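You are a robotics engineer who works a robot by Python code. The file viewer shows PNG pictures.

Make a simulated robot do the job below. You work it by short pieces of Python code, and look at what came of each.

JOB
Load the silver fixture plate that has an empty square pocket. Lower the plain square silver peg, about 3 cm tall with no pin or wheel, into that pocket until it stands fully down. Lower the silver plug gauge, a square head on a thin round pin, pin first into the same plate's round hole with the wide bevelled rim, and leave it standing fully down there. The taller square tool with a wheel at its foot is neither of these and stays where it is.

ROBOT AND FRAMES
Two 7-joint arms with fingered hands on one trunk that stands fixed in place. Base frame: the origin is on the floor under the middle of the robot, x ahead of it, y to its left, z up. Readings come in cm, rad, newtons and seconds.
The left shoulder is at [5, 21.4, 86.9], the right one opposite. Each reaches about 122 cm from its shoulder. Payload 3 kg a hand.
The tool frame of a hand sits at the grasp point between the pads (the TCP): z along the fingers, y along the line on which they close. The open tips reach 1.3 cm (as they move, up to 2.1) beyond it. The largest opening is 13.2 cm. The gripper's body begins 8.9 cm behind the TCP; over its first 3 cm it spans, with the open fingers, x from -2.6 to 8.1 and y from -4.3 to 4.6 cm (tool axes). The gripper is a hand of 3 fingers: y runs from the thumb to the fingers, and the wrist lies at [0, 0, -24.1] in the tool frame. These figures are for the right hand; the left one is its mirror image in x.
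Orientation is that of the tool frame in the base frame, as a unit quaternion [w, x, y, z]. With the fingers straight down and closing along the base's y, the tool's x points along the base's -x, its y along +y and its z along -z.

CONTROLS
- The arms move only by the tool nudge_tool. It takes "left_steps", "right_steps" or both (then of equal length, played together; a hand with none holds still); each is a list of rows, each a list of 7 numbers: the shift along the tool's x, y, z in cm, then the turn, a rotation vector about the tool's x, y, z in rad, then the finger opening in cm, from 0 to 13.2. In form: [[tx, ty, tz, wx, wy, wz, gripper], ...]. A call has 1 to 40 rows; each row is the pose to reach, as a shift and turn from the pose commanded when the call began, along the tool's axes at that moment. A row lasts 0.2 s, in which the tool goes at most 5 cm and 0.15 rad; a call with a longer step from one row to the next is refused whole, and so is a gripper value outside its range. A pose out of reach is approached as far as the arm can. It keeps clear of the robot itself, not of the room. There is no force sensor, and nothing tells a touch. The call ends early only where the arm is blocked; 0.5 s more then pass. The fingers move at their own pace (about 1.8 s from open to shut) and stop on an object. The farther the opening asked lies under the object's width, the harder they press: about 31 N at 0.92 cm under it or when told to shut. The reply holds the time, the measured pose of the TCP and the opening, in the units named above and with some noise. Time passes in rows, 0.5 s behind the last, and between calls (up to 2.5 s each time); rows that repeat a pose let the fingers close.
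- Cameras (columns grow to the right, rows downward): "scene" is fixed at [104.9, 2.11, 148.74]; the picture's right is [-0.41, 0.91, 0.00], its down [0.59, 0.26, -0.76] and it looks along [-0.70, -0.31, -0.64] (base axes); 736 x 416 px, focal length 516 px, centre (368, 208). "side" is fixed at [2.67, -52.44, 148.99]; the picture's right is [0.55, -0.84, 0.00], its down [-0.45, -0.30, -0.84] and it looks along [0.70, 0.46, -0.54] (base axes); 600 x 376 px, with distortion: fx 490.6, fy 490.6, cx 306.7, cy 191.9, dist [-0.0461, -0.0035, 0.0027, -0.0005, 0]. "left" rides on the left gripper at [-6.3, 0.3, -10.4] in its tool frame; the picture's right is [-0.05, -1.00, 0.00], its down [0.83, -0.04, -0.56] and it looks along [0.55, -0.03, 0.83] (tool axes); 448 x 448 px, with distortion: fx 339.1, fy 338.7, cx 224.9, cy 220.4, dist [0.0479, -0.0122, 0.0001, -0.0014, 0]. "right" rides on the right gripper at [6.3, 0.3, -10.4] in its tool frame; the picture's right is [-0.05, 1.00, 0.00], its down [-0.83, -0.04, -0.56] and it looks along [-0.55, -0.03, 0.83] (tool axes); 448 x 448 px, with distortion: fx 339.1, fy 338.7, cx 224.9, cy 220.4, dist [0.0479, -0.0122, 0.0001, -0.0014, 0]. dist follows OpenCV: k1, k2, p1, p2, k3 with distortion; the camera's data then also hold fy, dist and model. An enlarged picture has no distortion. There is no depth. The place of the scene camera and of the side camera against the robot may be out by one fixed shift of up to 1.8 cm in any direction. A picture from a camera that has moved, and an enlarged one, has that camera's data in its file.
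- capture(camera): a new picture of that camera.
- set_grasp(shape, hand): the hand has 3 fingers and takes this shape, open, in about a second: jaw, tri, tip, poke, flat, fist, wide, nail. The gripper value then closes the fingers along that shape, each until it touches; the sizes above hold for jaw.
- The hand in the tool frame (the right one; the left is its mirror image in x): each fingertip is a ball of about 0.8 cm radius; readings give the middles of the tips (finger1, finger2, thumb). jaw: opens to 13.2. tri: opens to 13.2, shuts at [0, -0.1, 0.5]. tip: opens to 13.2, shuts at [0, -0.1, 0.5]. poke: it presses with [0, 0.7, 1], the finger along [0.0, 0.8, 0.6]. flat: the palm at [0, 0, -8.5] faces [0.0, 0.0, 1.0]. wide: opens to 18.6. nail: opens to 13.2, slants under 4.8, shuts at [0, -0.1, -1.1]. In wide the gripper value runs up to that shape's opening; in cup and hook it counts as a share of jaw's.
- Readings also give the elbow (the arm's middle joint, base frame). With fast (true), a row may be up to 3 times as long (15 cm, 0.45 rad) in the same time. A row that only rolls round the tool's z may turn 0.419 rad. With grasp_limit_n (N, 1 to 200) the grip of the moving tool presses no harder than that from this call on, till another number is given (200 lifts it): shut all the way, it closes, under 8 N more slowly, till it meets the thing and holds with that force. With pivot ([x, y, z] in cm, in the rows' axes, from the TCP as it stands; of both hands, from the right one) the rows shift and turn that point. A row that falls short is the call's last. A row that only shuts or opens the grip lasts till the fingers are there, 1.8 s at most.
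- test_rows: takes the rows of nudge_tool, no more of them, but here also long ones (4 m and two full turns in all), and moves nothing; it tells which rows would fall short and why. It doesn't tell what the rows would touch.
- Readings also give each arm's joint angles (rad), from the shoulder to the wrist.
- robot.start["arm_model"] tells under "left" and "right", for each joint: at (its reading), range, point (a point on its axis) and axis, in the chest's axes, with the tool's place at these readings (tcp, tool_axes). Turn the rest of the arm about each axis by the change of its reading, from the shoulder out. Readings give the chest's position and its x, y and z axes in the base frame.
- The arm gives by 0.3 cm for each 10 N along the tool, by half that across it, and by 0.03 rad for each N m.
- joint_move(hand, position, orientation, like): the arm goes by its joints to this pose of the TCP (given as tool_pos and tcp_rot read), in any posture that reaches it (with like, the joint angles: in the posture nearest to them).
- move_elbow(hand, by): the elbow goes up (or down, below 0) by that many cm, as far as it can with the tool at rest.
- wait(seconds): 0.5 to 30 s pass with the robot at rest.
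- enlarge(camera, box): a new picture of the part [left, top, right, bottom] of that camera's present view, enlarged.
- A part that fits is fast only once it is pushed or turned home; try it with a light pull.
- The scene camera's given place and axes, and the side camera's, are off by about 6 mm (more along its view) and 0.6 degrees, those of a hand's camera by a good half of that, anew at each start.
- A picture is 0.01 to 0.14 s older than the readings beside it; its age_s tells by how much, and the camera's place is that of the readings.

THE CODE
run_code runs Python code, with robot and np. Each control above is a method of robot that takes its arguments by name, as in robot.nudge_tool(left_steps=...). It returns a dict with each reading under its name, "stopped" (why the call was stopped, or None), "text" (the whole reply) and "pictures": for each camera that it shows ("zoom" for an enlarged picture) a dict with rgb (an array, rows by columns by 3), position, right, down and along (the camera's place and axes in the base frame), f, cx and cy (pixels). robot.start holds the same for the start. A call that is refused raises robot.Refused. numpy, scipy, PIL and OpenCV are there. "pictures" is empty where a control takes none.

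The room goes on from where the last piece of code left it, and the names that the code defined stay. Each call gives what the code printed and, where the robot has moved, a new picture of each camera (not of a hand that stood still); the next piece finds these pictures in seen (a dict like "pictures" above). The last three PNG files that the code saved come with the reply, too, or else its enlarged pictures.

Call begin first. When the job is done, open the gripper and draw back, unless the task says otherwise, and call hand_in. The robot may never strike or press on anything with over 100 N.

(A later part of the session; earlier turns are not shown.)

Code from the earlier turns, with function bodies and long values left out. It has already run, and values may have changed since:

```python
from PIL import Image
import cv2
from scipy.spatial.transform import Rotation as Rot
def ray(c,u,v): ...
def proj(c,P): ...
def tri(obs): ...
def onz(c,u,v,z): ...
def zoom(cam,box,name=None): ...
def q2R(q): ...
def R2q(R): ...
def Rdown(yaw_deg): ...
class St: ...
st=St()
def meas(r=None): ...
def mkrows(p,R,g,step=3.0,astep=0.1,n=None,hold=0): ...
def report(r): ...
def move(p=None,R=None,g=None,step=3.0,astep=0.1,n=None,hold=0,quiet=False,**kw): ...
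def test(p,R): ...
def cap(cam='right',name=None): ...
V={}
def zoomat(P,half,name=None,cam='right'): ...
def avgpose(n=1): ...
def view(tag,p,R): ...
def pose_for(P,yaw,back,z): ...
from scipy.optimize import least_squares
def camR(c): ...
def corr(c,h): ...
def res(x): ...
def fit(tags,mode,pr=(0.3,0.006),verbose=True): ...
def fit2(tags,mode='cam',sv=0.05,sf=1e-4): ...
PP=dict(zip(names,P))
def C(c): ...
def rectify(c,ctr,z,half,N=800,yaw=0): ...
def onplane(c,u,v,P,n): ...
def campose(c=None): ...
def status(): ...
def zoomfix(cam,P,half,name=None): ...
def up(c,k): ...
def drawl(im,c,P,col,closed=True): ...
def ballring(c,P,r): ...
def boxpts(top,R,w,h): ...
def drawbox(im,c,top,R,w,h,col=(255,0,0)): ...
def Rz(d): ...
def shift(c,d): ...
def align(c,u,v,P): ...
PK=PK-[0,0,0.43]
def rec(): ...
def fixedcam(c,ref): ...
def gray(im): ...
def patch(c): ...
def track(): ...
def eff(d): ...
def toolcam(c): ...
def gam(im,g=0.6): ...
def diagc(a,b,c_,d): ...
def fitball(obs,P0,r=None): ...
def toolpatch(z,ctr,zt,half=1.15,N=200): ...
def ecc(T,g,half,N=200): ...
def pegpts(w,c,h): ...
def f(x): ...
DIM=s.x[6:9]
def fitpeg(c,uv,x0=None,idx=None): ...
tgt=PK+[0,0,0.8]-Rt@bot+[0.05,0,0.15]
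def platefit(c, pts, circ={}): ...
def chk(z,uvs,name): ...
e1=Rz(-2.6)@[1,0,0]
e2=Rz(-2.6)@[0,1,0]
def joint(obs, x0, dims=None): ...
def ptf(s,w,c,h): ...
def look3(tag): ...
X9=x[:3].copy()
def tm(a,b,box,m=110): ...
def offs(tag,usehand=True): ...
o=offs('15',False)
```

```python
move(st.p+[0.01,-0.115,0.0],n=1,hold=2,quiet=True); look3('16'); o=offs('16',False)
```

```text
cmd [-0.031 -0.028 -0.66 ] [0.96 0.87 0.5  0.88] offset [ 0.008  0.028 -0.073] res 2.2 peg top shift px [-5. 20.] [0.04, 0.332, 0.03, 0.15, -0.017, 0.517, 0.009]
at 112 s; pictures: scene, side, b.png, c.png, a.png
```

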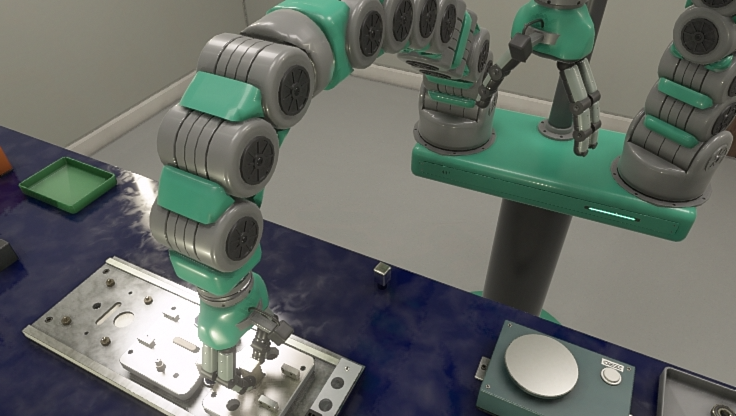

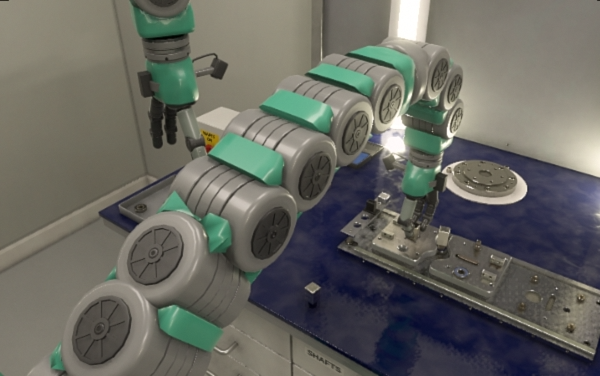

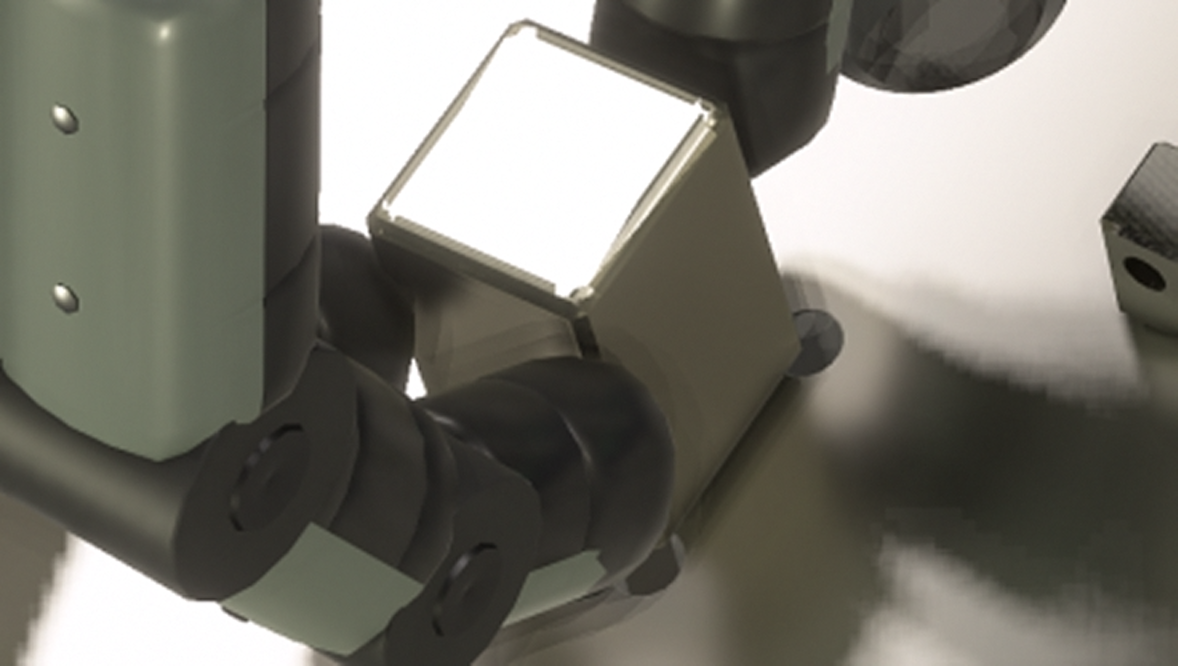

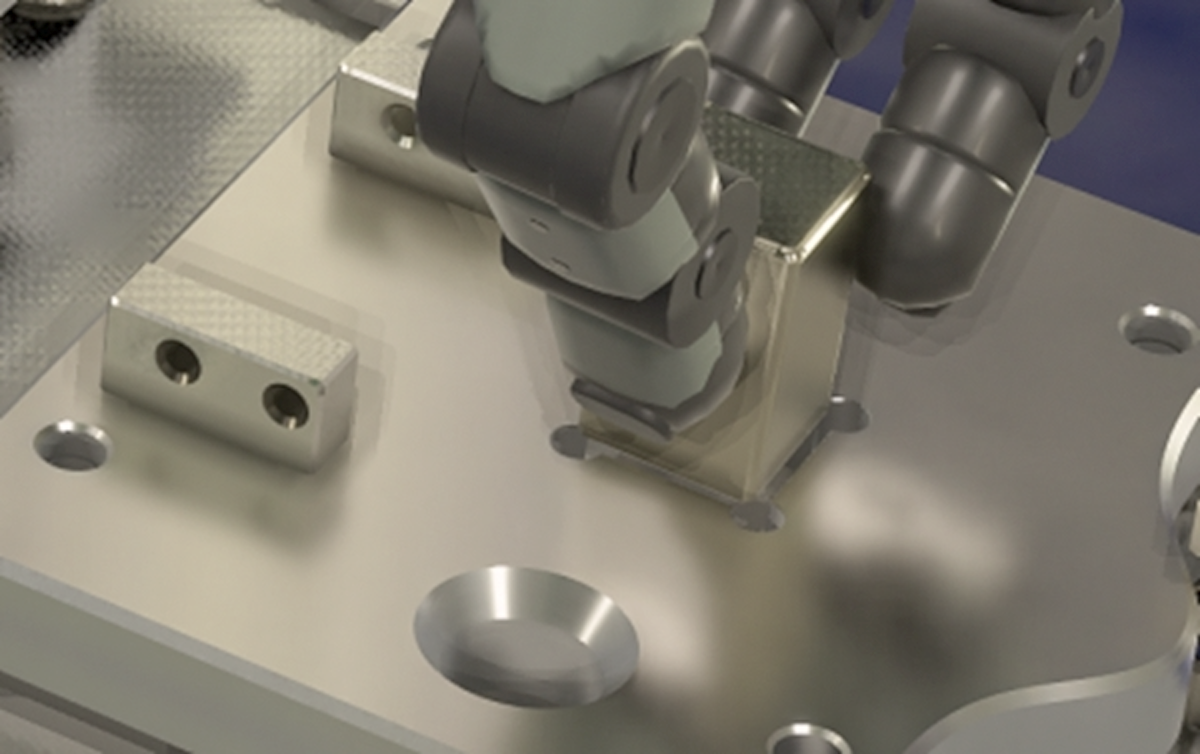

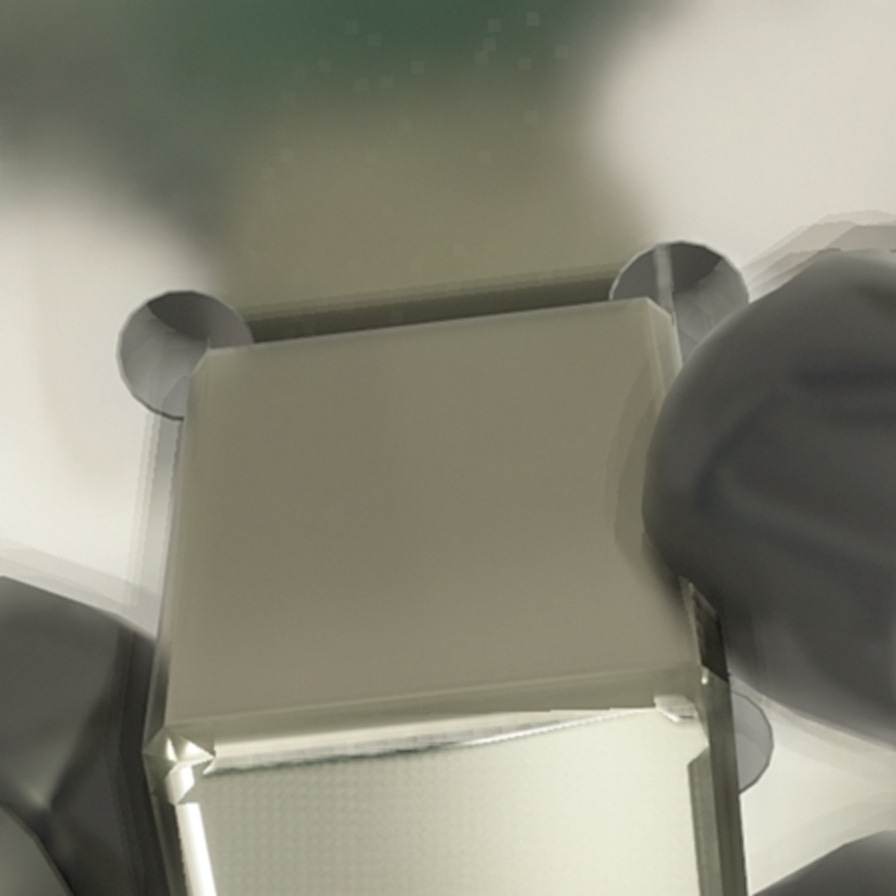

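```python
move(st.p+[0,0.03,0.55],n=2,hold=2); look3('17')
V['h17']=up(zoom('right',[165,115,295,245]),2);Image.fromarray(gam(V['h17']['rgb'],0.8)).save('a.png')
```

```text
t 112.6 pos [ 76.88 -26.86  92.4 ] err [-0.115  0.068 -0.167] rerr [0.    0.003 0.003] gap 1.48 stopped None
at 113 s; pictures: scene, right, side, b.png, c.png, a.png
```

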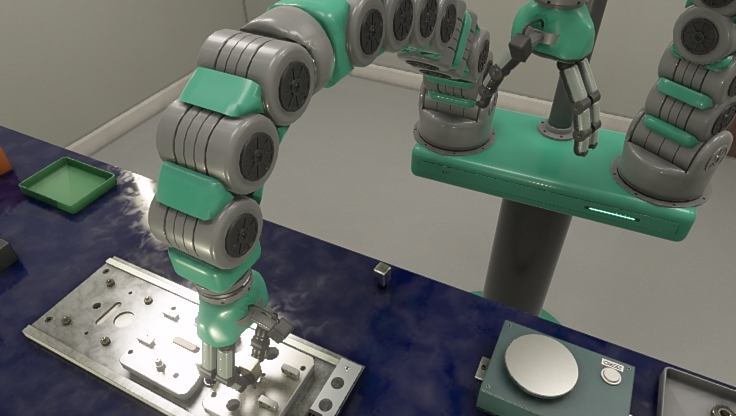

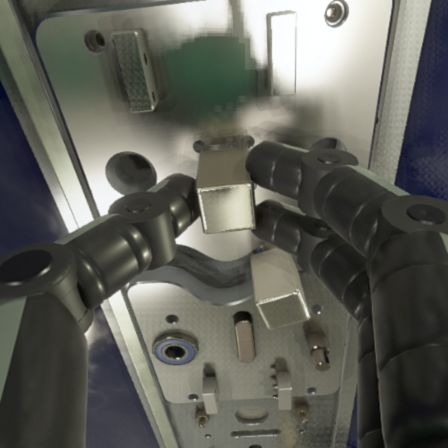

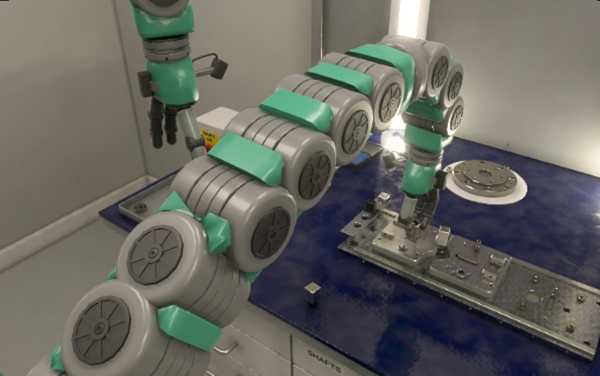

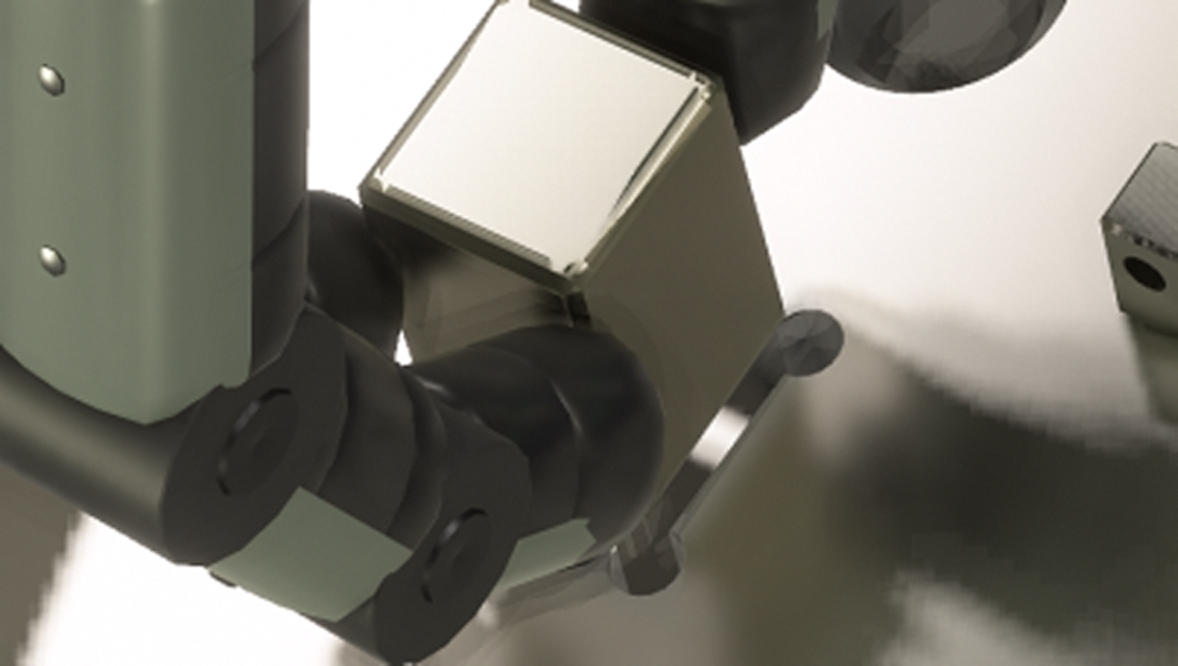

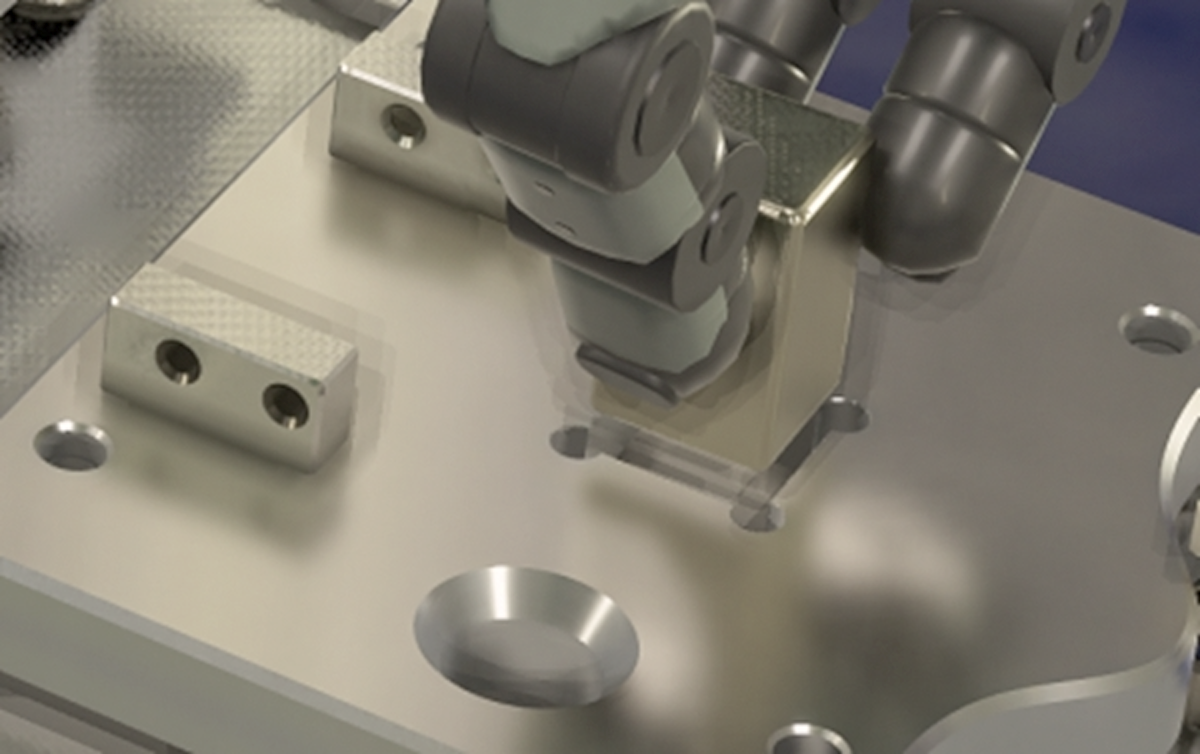

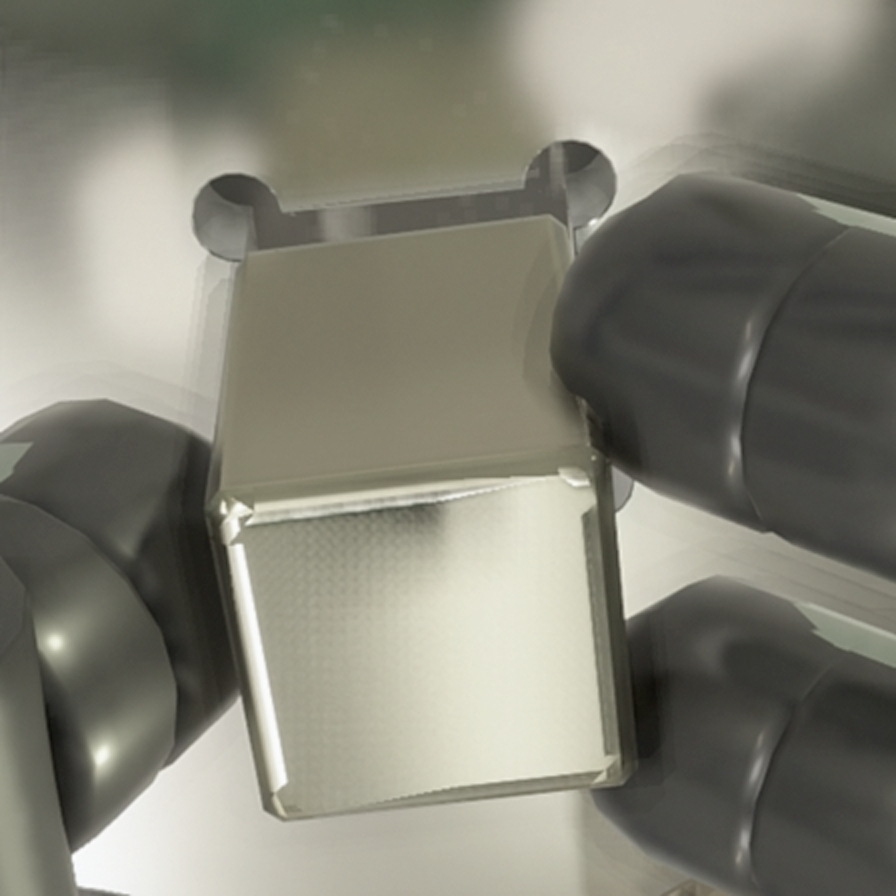

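```python
SP=dict(rNL=(806,343),rFL=(646,563)); DP=dict(rNL=(576,441),rNR=(757,515),rFR=(846,415),sNL=(72,446),sFR=(1156,329),bev=(526,636))
x=joint([(C(V['h17']),dict(rNL=(236,217),rFL=(571,185)),[('w,-v,b',(247,254)),('w,v,b',(550,214)),('w,-v,c',(220,486)),('w,v,c',(590,446)),('-w,-v,c',(284,821)),('-w,v,c',(622,784))],0.012),
 (V['s17'],SP,[('w,-v,b',(785,317)),('w,-v,c',(725,88)),('-v,w,c',(359,191)),('v,w,c',(561,293)),('w,v,c',(584,291))],0.025),
 (V['d17'],DP,[('-m,-m,b',(764,471)),('-m,-m,c',(795,226)),('-w,v,b',(840,382)),('-w,v,c',(876,134)),('v,-w,b',(594,403))],0.03)],[0,0,0.6])
X17=x.copy(); print(st.p-tgt)
# command that stands the peg upright with its bottom centre at the pocket's mouth centre
Q0=Rot.from_rotvec(-x[3:6]).as_matrix()
botT=np.array([0.0,0.17,2.85])     # peg bottom in tool frame (approx.)
Bcmd0=st.p+st.R@botT-x[:3]         # commanded place of the bottom for zero offset
Rup=Q0@st.R
def place(off,tx=0,ty=0):
    # tx: top leans to -y (deg), ty: top leans to -x (deg)
    Q=Rot.from_rotvec(np.radians(tx)*e1-np.radians(ty)*e2).as_matrix(); R=Q@Rup
    return Bcmd0+np.array(off)-R@botT,R
p,R=place([0.1,0.1,0.55],6,4.5); test(p,R)
move(p,R,n=4,hold=2); look3('18')
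V['h18']=up(zoom('right',[165,115,295,245]),2);Image.fromarray(gam(V['h18']['rgb'],0.8)).save('a.png')
```

```text
bottom-pocket [-0.005  0.009  0.382] sd [0.011 0.012 0.02 ] rot deg [-0.456  1.01   1.031] dims [0.967 0.087 3.168] cost 14.13863649875596 maxres 1.5899129784647505
[-0.031  0.002 -0.11 ]
every row is in reach
right fingertips at the last pose, as now bent (base frame): [[78.6, -26.1, 92.3], [78.3, -28.4, 92.0], [75.3, -26.9, 92.0]]
t 113.9 pos [ 76.7  -26.97  92.57] err [-0.114  0.171 -0.114] rerr [ 0.006 -0.     0.002] gap 1.48 stopped None
at 114 s; pictures: scene, right, side, b.png, c.png, a.png
```

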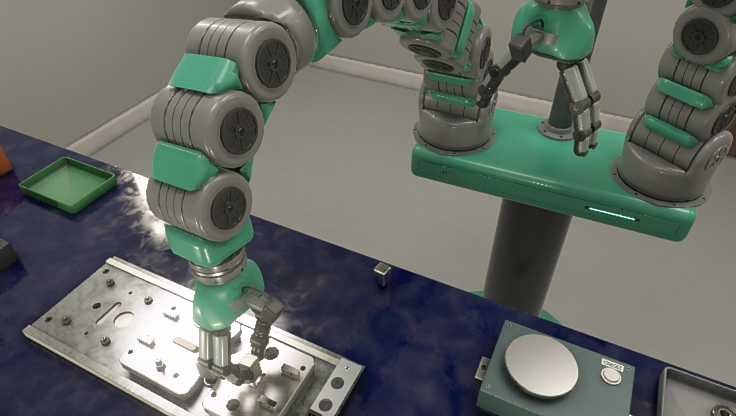

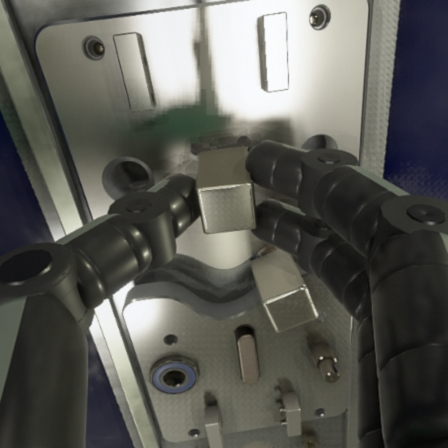

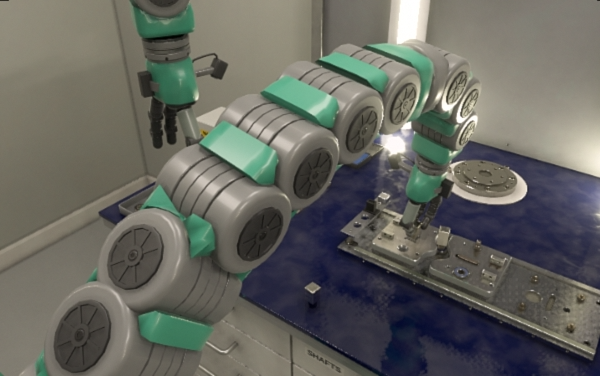

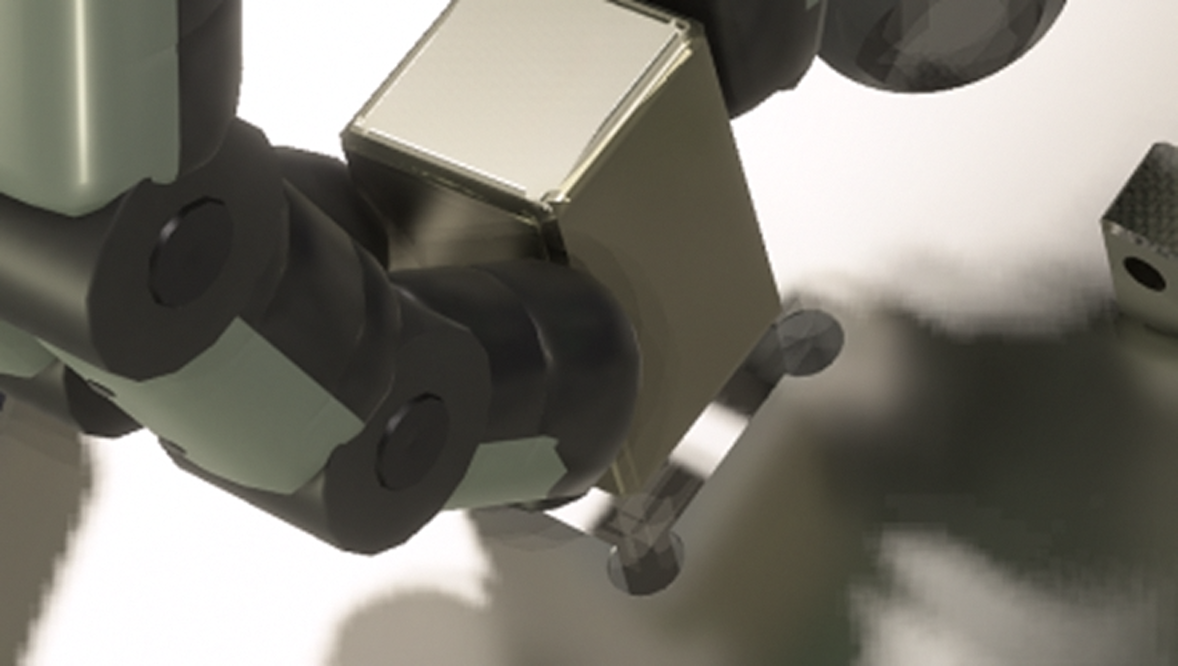

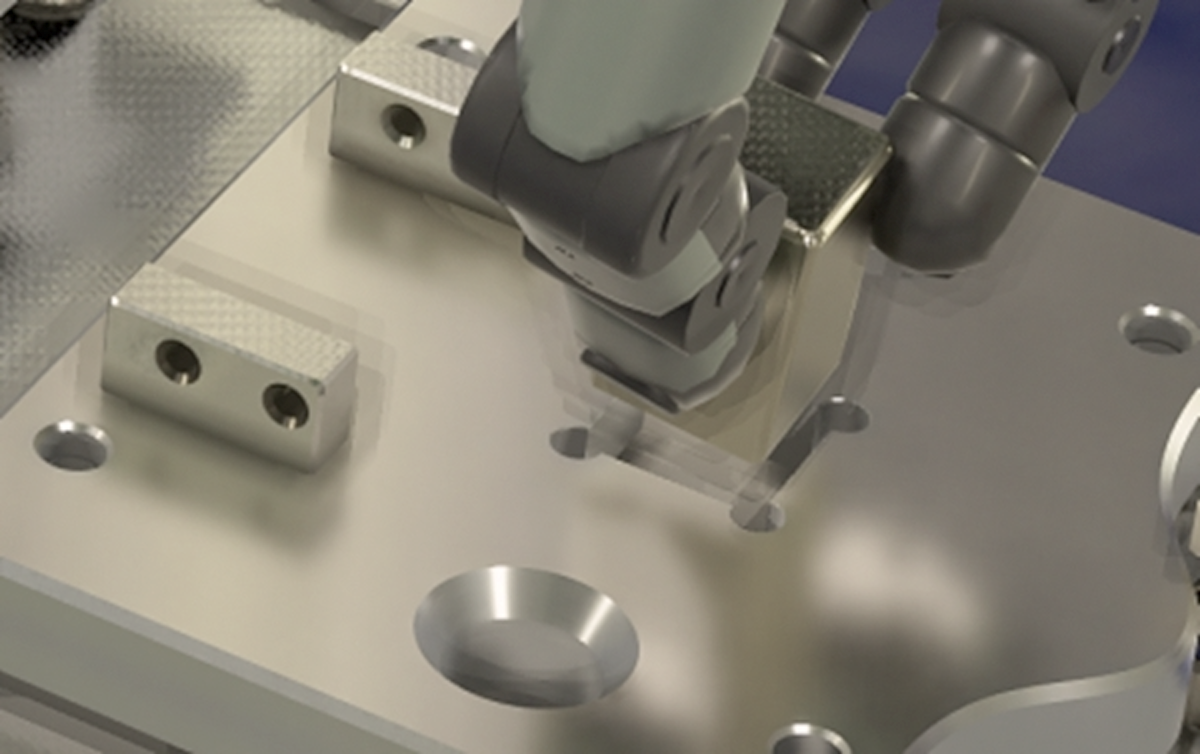

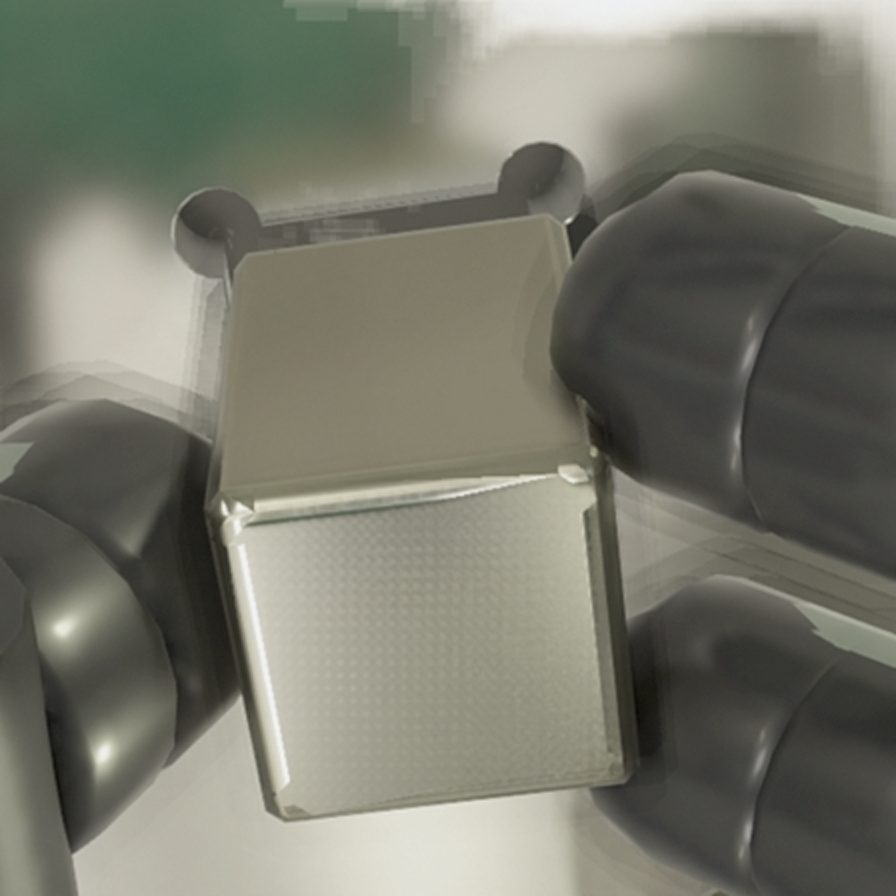

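```python
import inspect
def joint(obs,x0,r0=np.zeros(3)):
    n=len(obs)
    def f(x):
        Rw=Rot.from_rotvec(x[3:6]).as_matrix()@Rdown(-92.6); w,c,h=x[6:9]; out=[]
        for i,(cam,pf,pg,sg) in enumerate(obs):
            cs=shift(cam,x[9+3*i:12+3*i]); sc=np.linalg.norm(PK-cam['position'])/cam['f']
            out.append(((proj(cs,[PP[k] for k in pf])-np.array(list(pf.values())))*sc/sg).ravel())
            M=np.array([ptf(s,w,c,h) for s,_ in pg])-[0,0,h]
            out.append(((proj(cs,M@Rw.T+PK+x[:3])-np.array([uv for _,uv in pg]))*sc/sg).ravel())
            out.append(x[9+3*i:12+3*i]/(0.15 if i==0 else 1.5))
        out.append((x[6:9]-[0.962,0.082,3.168])/[0.01,0.01,0.02]); out.append((x[3:6]-r0)/0.05)
        return np.concatenate(out)
    s=least_squares(f,np.r_[x0,r0,DIM,np.zeros(3*n)])
    print('bottom-pocket',s.x[:3],'rot deg',np.degrees(s.x[3:6]),'dims',s.x[6:9],'cost',s.cost,'maxres',np.abs(s.fun).max())
    return s.x
x=joint([(C(V['h18']),dict(rNL=(217,232),rFL=(541,185)),[('w,-v,b',(247,254)),('w,v,b',(550,214)),('w,-v,c',(220,486)),('w,v,c',(590,446)),('-w,-v,c',(284,821)),('-w,v,c',(622,784))],0.012),
 (V['s18'],SP,[('w,-v,b',(781,313)),('w,-v,c',(703,32)),('-v,w,c',(341,135)),('v,w,c',(540,221)),('w,v,c',(561,217)),('w,v,b',(641,496)),('v,w,b',(620,498))],0.025),
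 (V['d18'],DP,[('-m,-m,b',(760,465)),('-m,-m,c',(808,248)),('-w,v,b',(841,362)),('-w,v,c',(892,150)),('v,-w,b',(592,384))],0.03)],[0,0,0.6],np.radians([6,-4.5,0]))
X18=x.copy(); P18=st.p.copy()
def look3(tag):
    V['s'+tag]=up(zoomfix('scene',PK+[0,0,1.3],19),1.6); V['d'+tag]=up(zoomfix('side',PK+[0,0,1.0],19),2)
    Image.fromarray(V['s'+tag]['rgb']).save('b.png');Image.fromarray(gam(V['d'+tag]['rgb'],0.8)).save('c.png')
    V['h'+tag]=up(zoom('right',[165,115,295,245]),2);Image.fromarray(gam(V['h'+tag]['rgb'],0.8)).save('a.png')
def offs(tag):
    out=[]
    for bs,bd,zz in [((90,130,480,450),(500,20,740,330),4),((345,30,700,215),(790,110,900,260),3)]:
        ds,m1=tm(V['s18']['rgb'],V['s'+tag]['rgb'],bs,160); dd,m2=tm(V['d18']['rgb'],V['d'+tag]['rgb'],bd,160)
        Pt=PK+X18[:3]+[0,0,zz]
        s=least_squares(lambda d:np.r_[(proj(V['s18'],Pt+d)-proj(V['s18'],Pt))[0]-ds,(proj(V['d18'],Pt+d)-proj(V['d18'],Pt))[0]-dd],np.zeros(3))
        out.append(X18[:3]+s.x); print(np.round([m1,m2],2),np.abs(s.fun).max().round(1),end=' ')
    print('cmd',st.p-P18+X18[:3],'by hand',out[0],'by peg top',out[1]); return out[1]
def to(off,n=1): move(P18+np.array(off)-X18[:3],n=n,hold=2,quiet=True)
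to([0.12,0.13,0.08],2); look3('19'); o=offs('19')
```

```text
bottom-pocket [0.08  0.075 0.571] rot deg [ 6.052 -5.034  0.357] dims [0.963 0.087 3.175] cost 14.362215481648613 maxres 2.0237152462752626
[0.87 0.94] 1.4 [0.96 0.92] 0.5 cmd [0.12 0.13 0.08] by hand [0.204 0.148 0.002] by peg top [0.209 0.157 0.04 ]
at 115 s; pictures: scene, right, side, b.png, c.png, a.png
```

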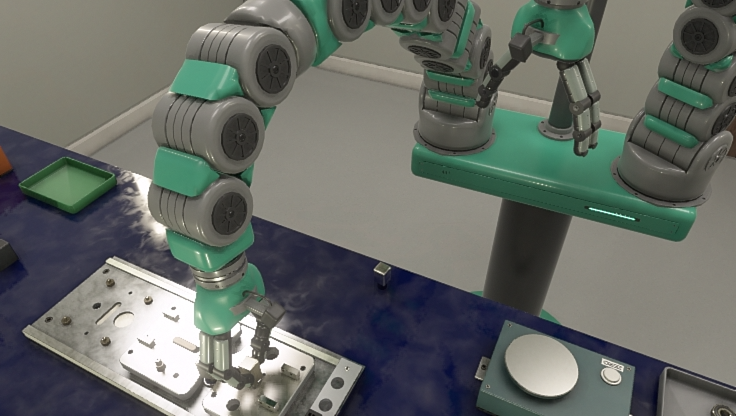

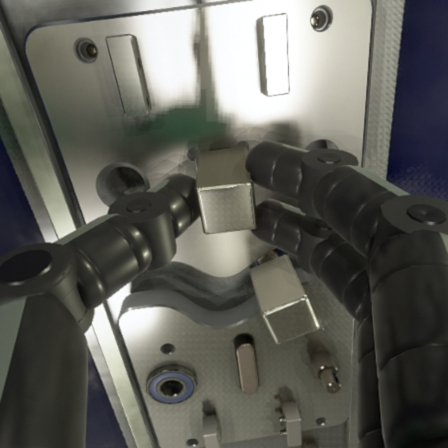

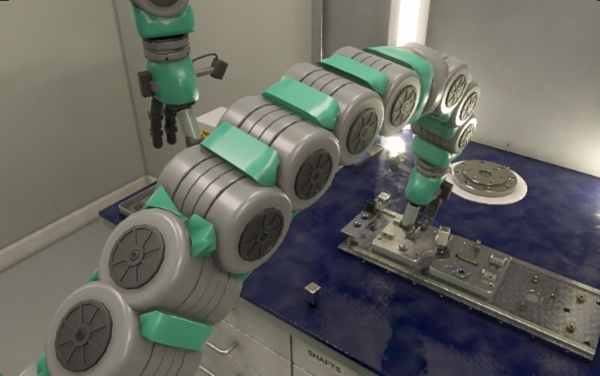

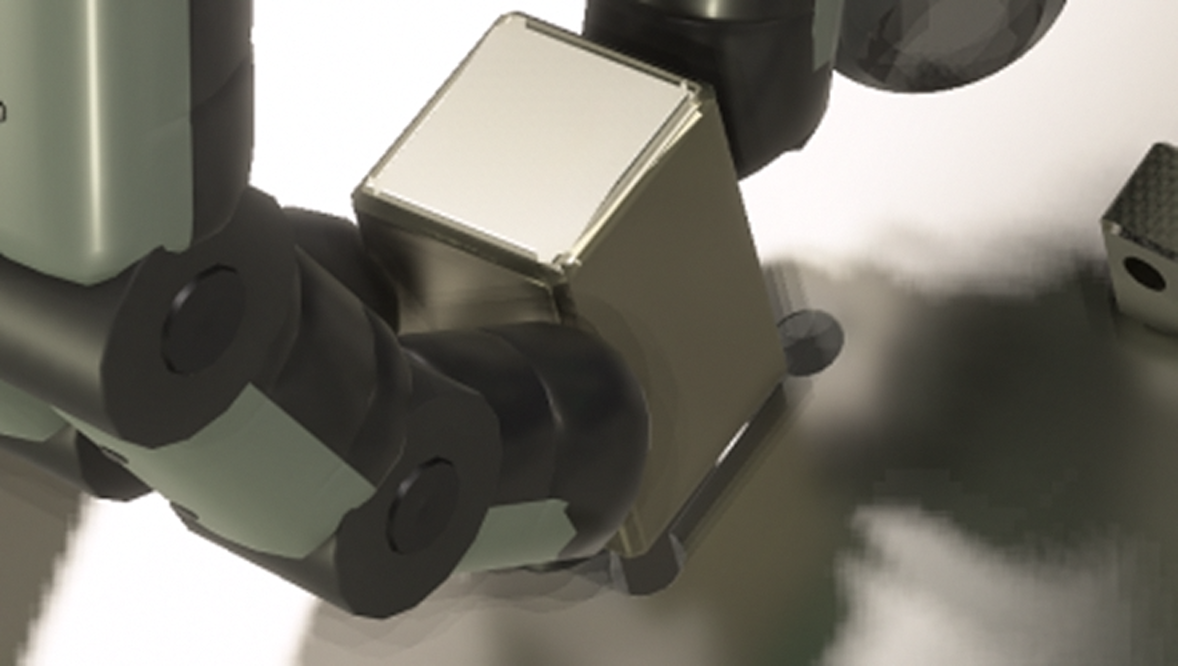

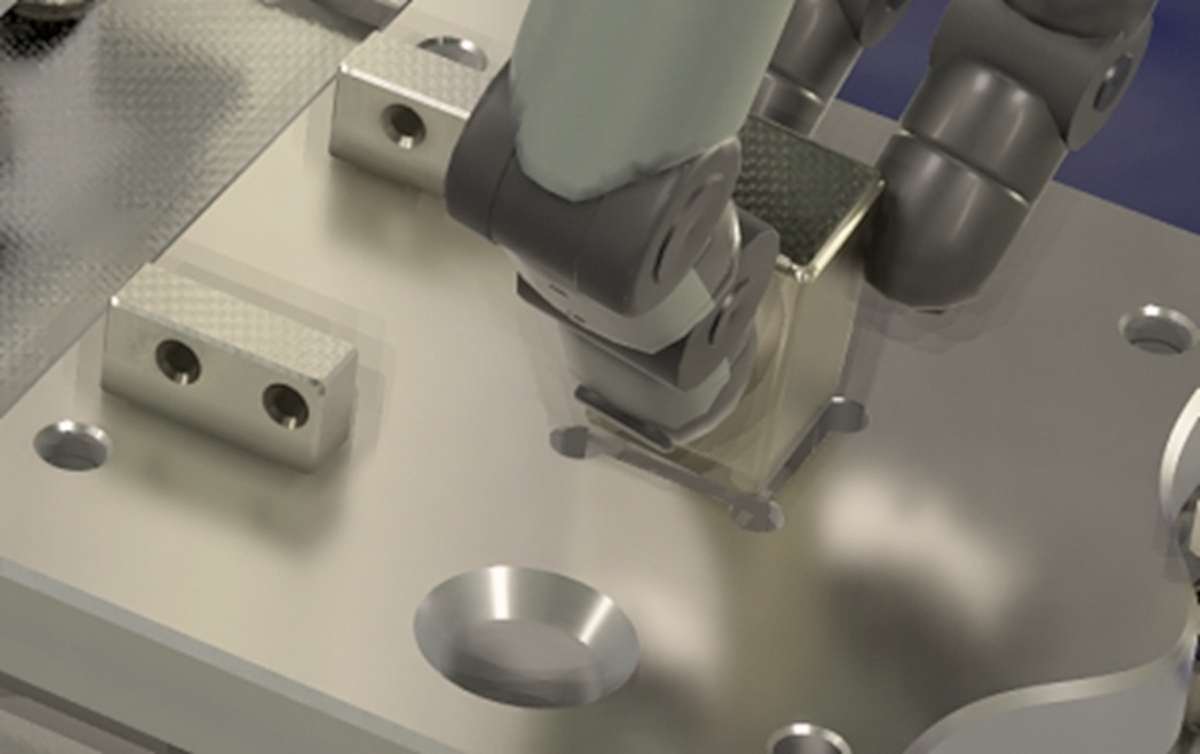

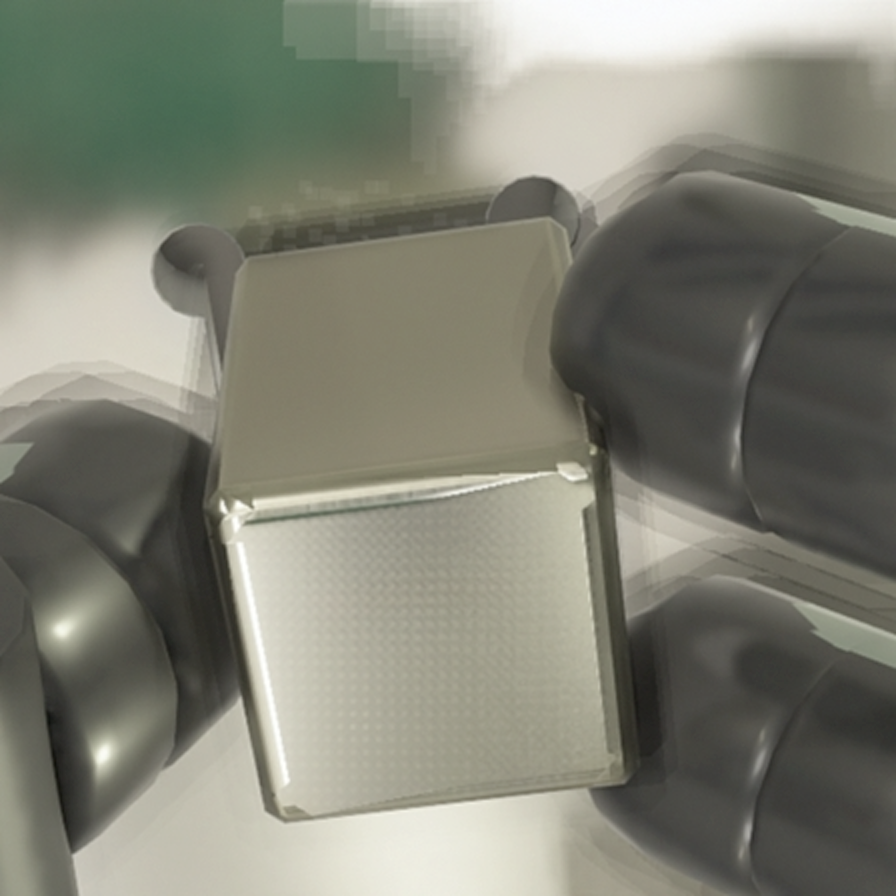

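```python
to([-0.15,-0.13,0.09],2); look3('20'); o=offs('20')
```

```text
[0.87 0.95] 1.5 [0.74 0.78] 3.8 cmd [-0.15 -0.13  0.09] by hand [-0.184 -0.136 -0.011] by peg top [-0.221 -0.137  0.003]
at 116 s; pictures: scene, right, side, b.png, c.png, a.png
```

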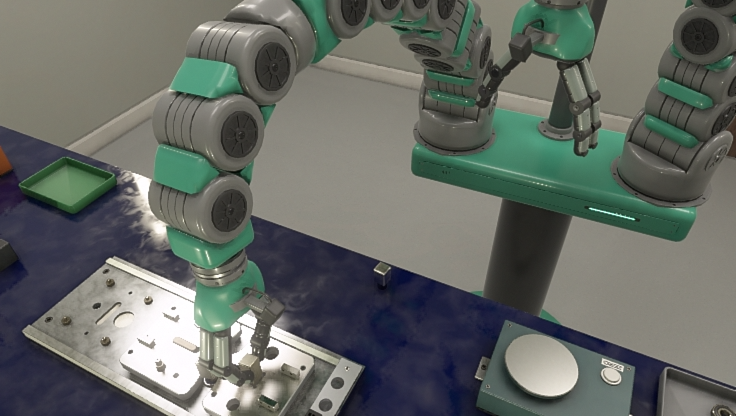

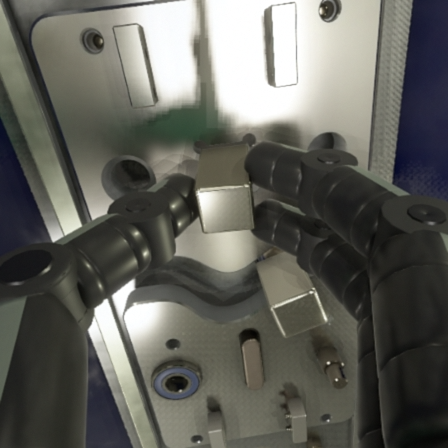

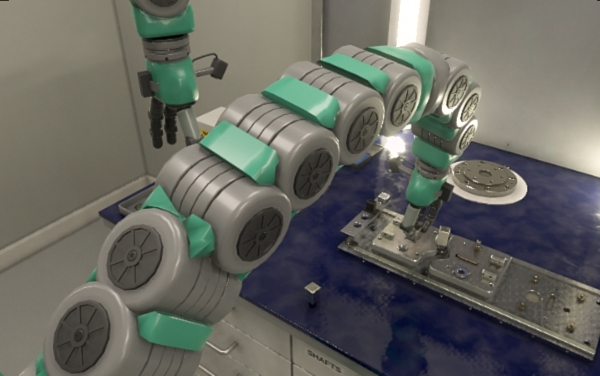

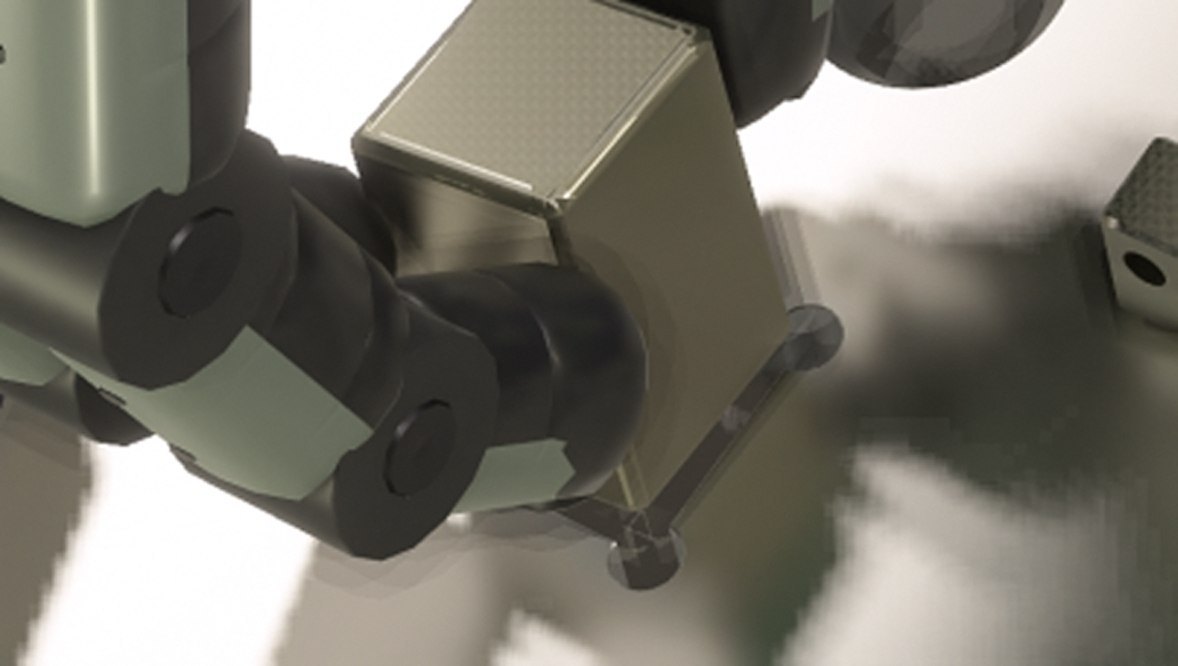

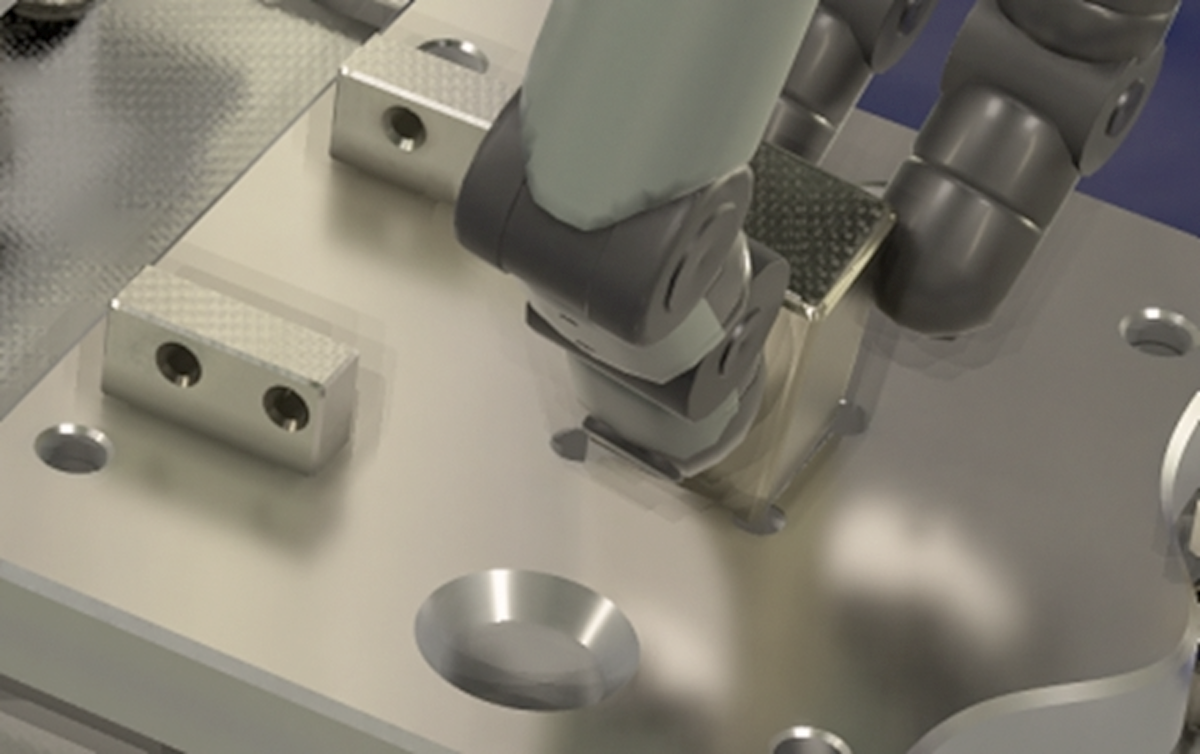

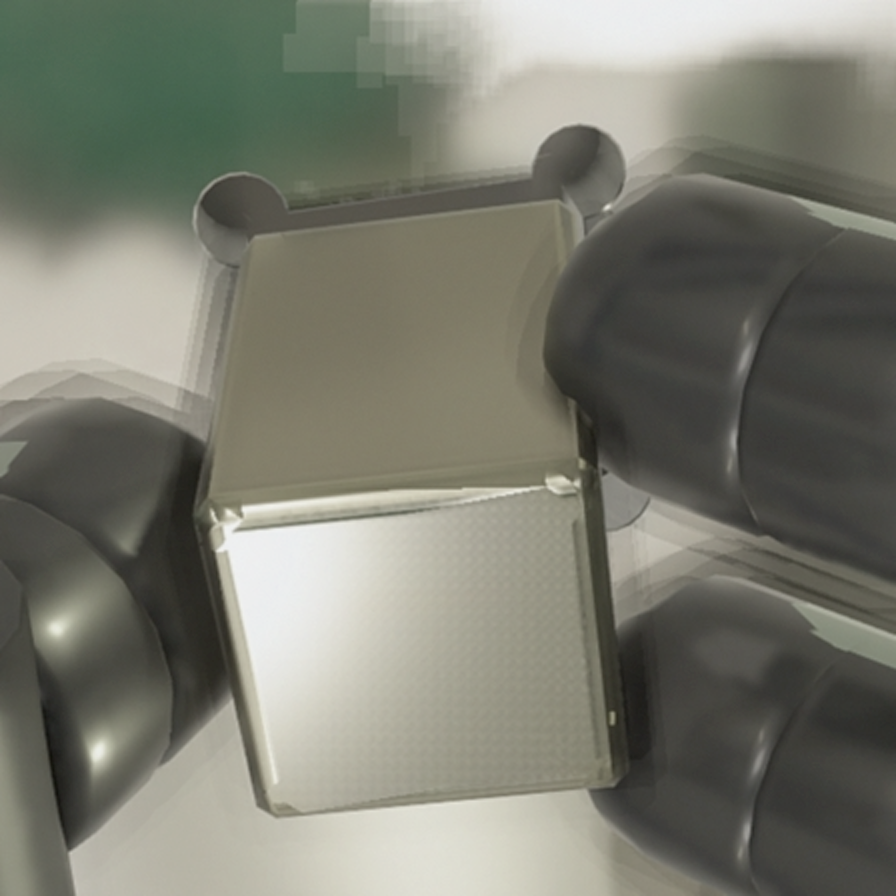

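```python
Bcmd0=P18+st.R@botT-X18[:3]+[-0.03,0,0.06]   # refreshed with the mean error seen
p,R=place([-0.10,-0.09,-0.25],5,3.5); move(p,R,n=3,hold=2); look3('21')
```

```text
t 116.8 pos [ 76.52 -27.14  91.95] err [-0.135  0.119  0.015] rerr [ 0.003 -0.003  0.005] gap 1.49 stopped None
at 117 s; pictures: scene, side, b.png, c.png, a.png
```

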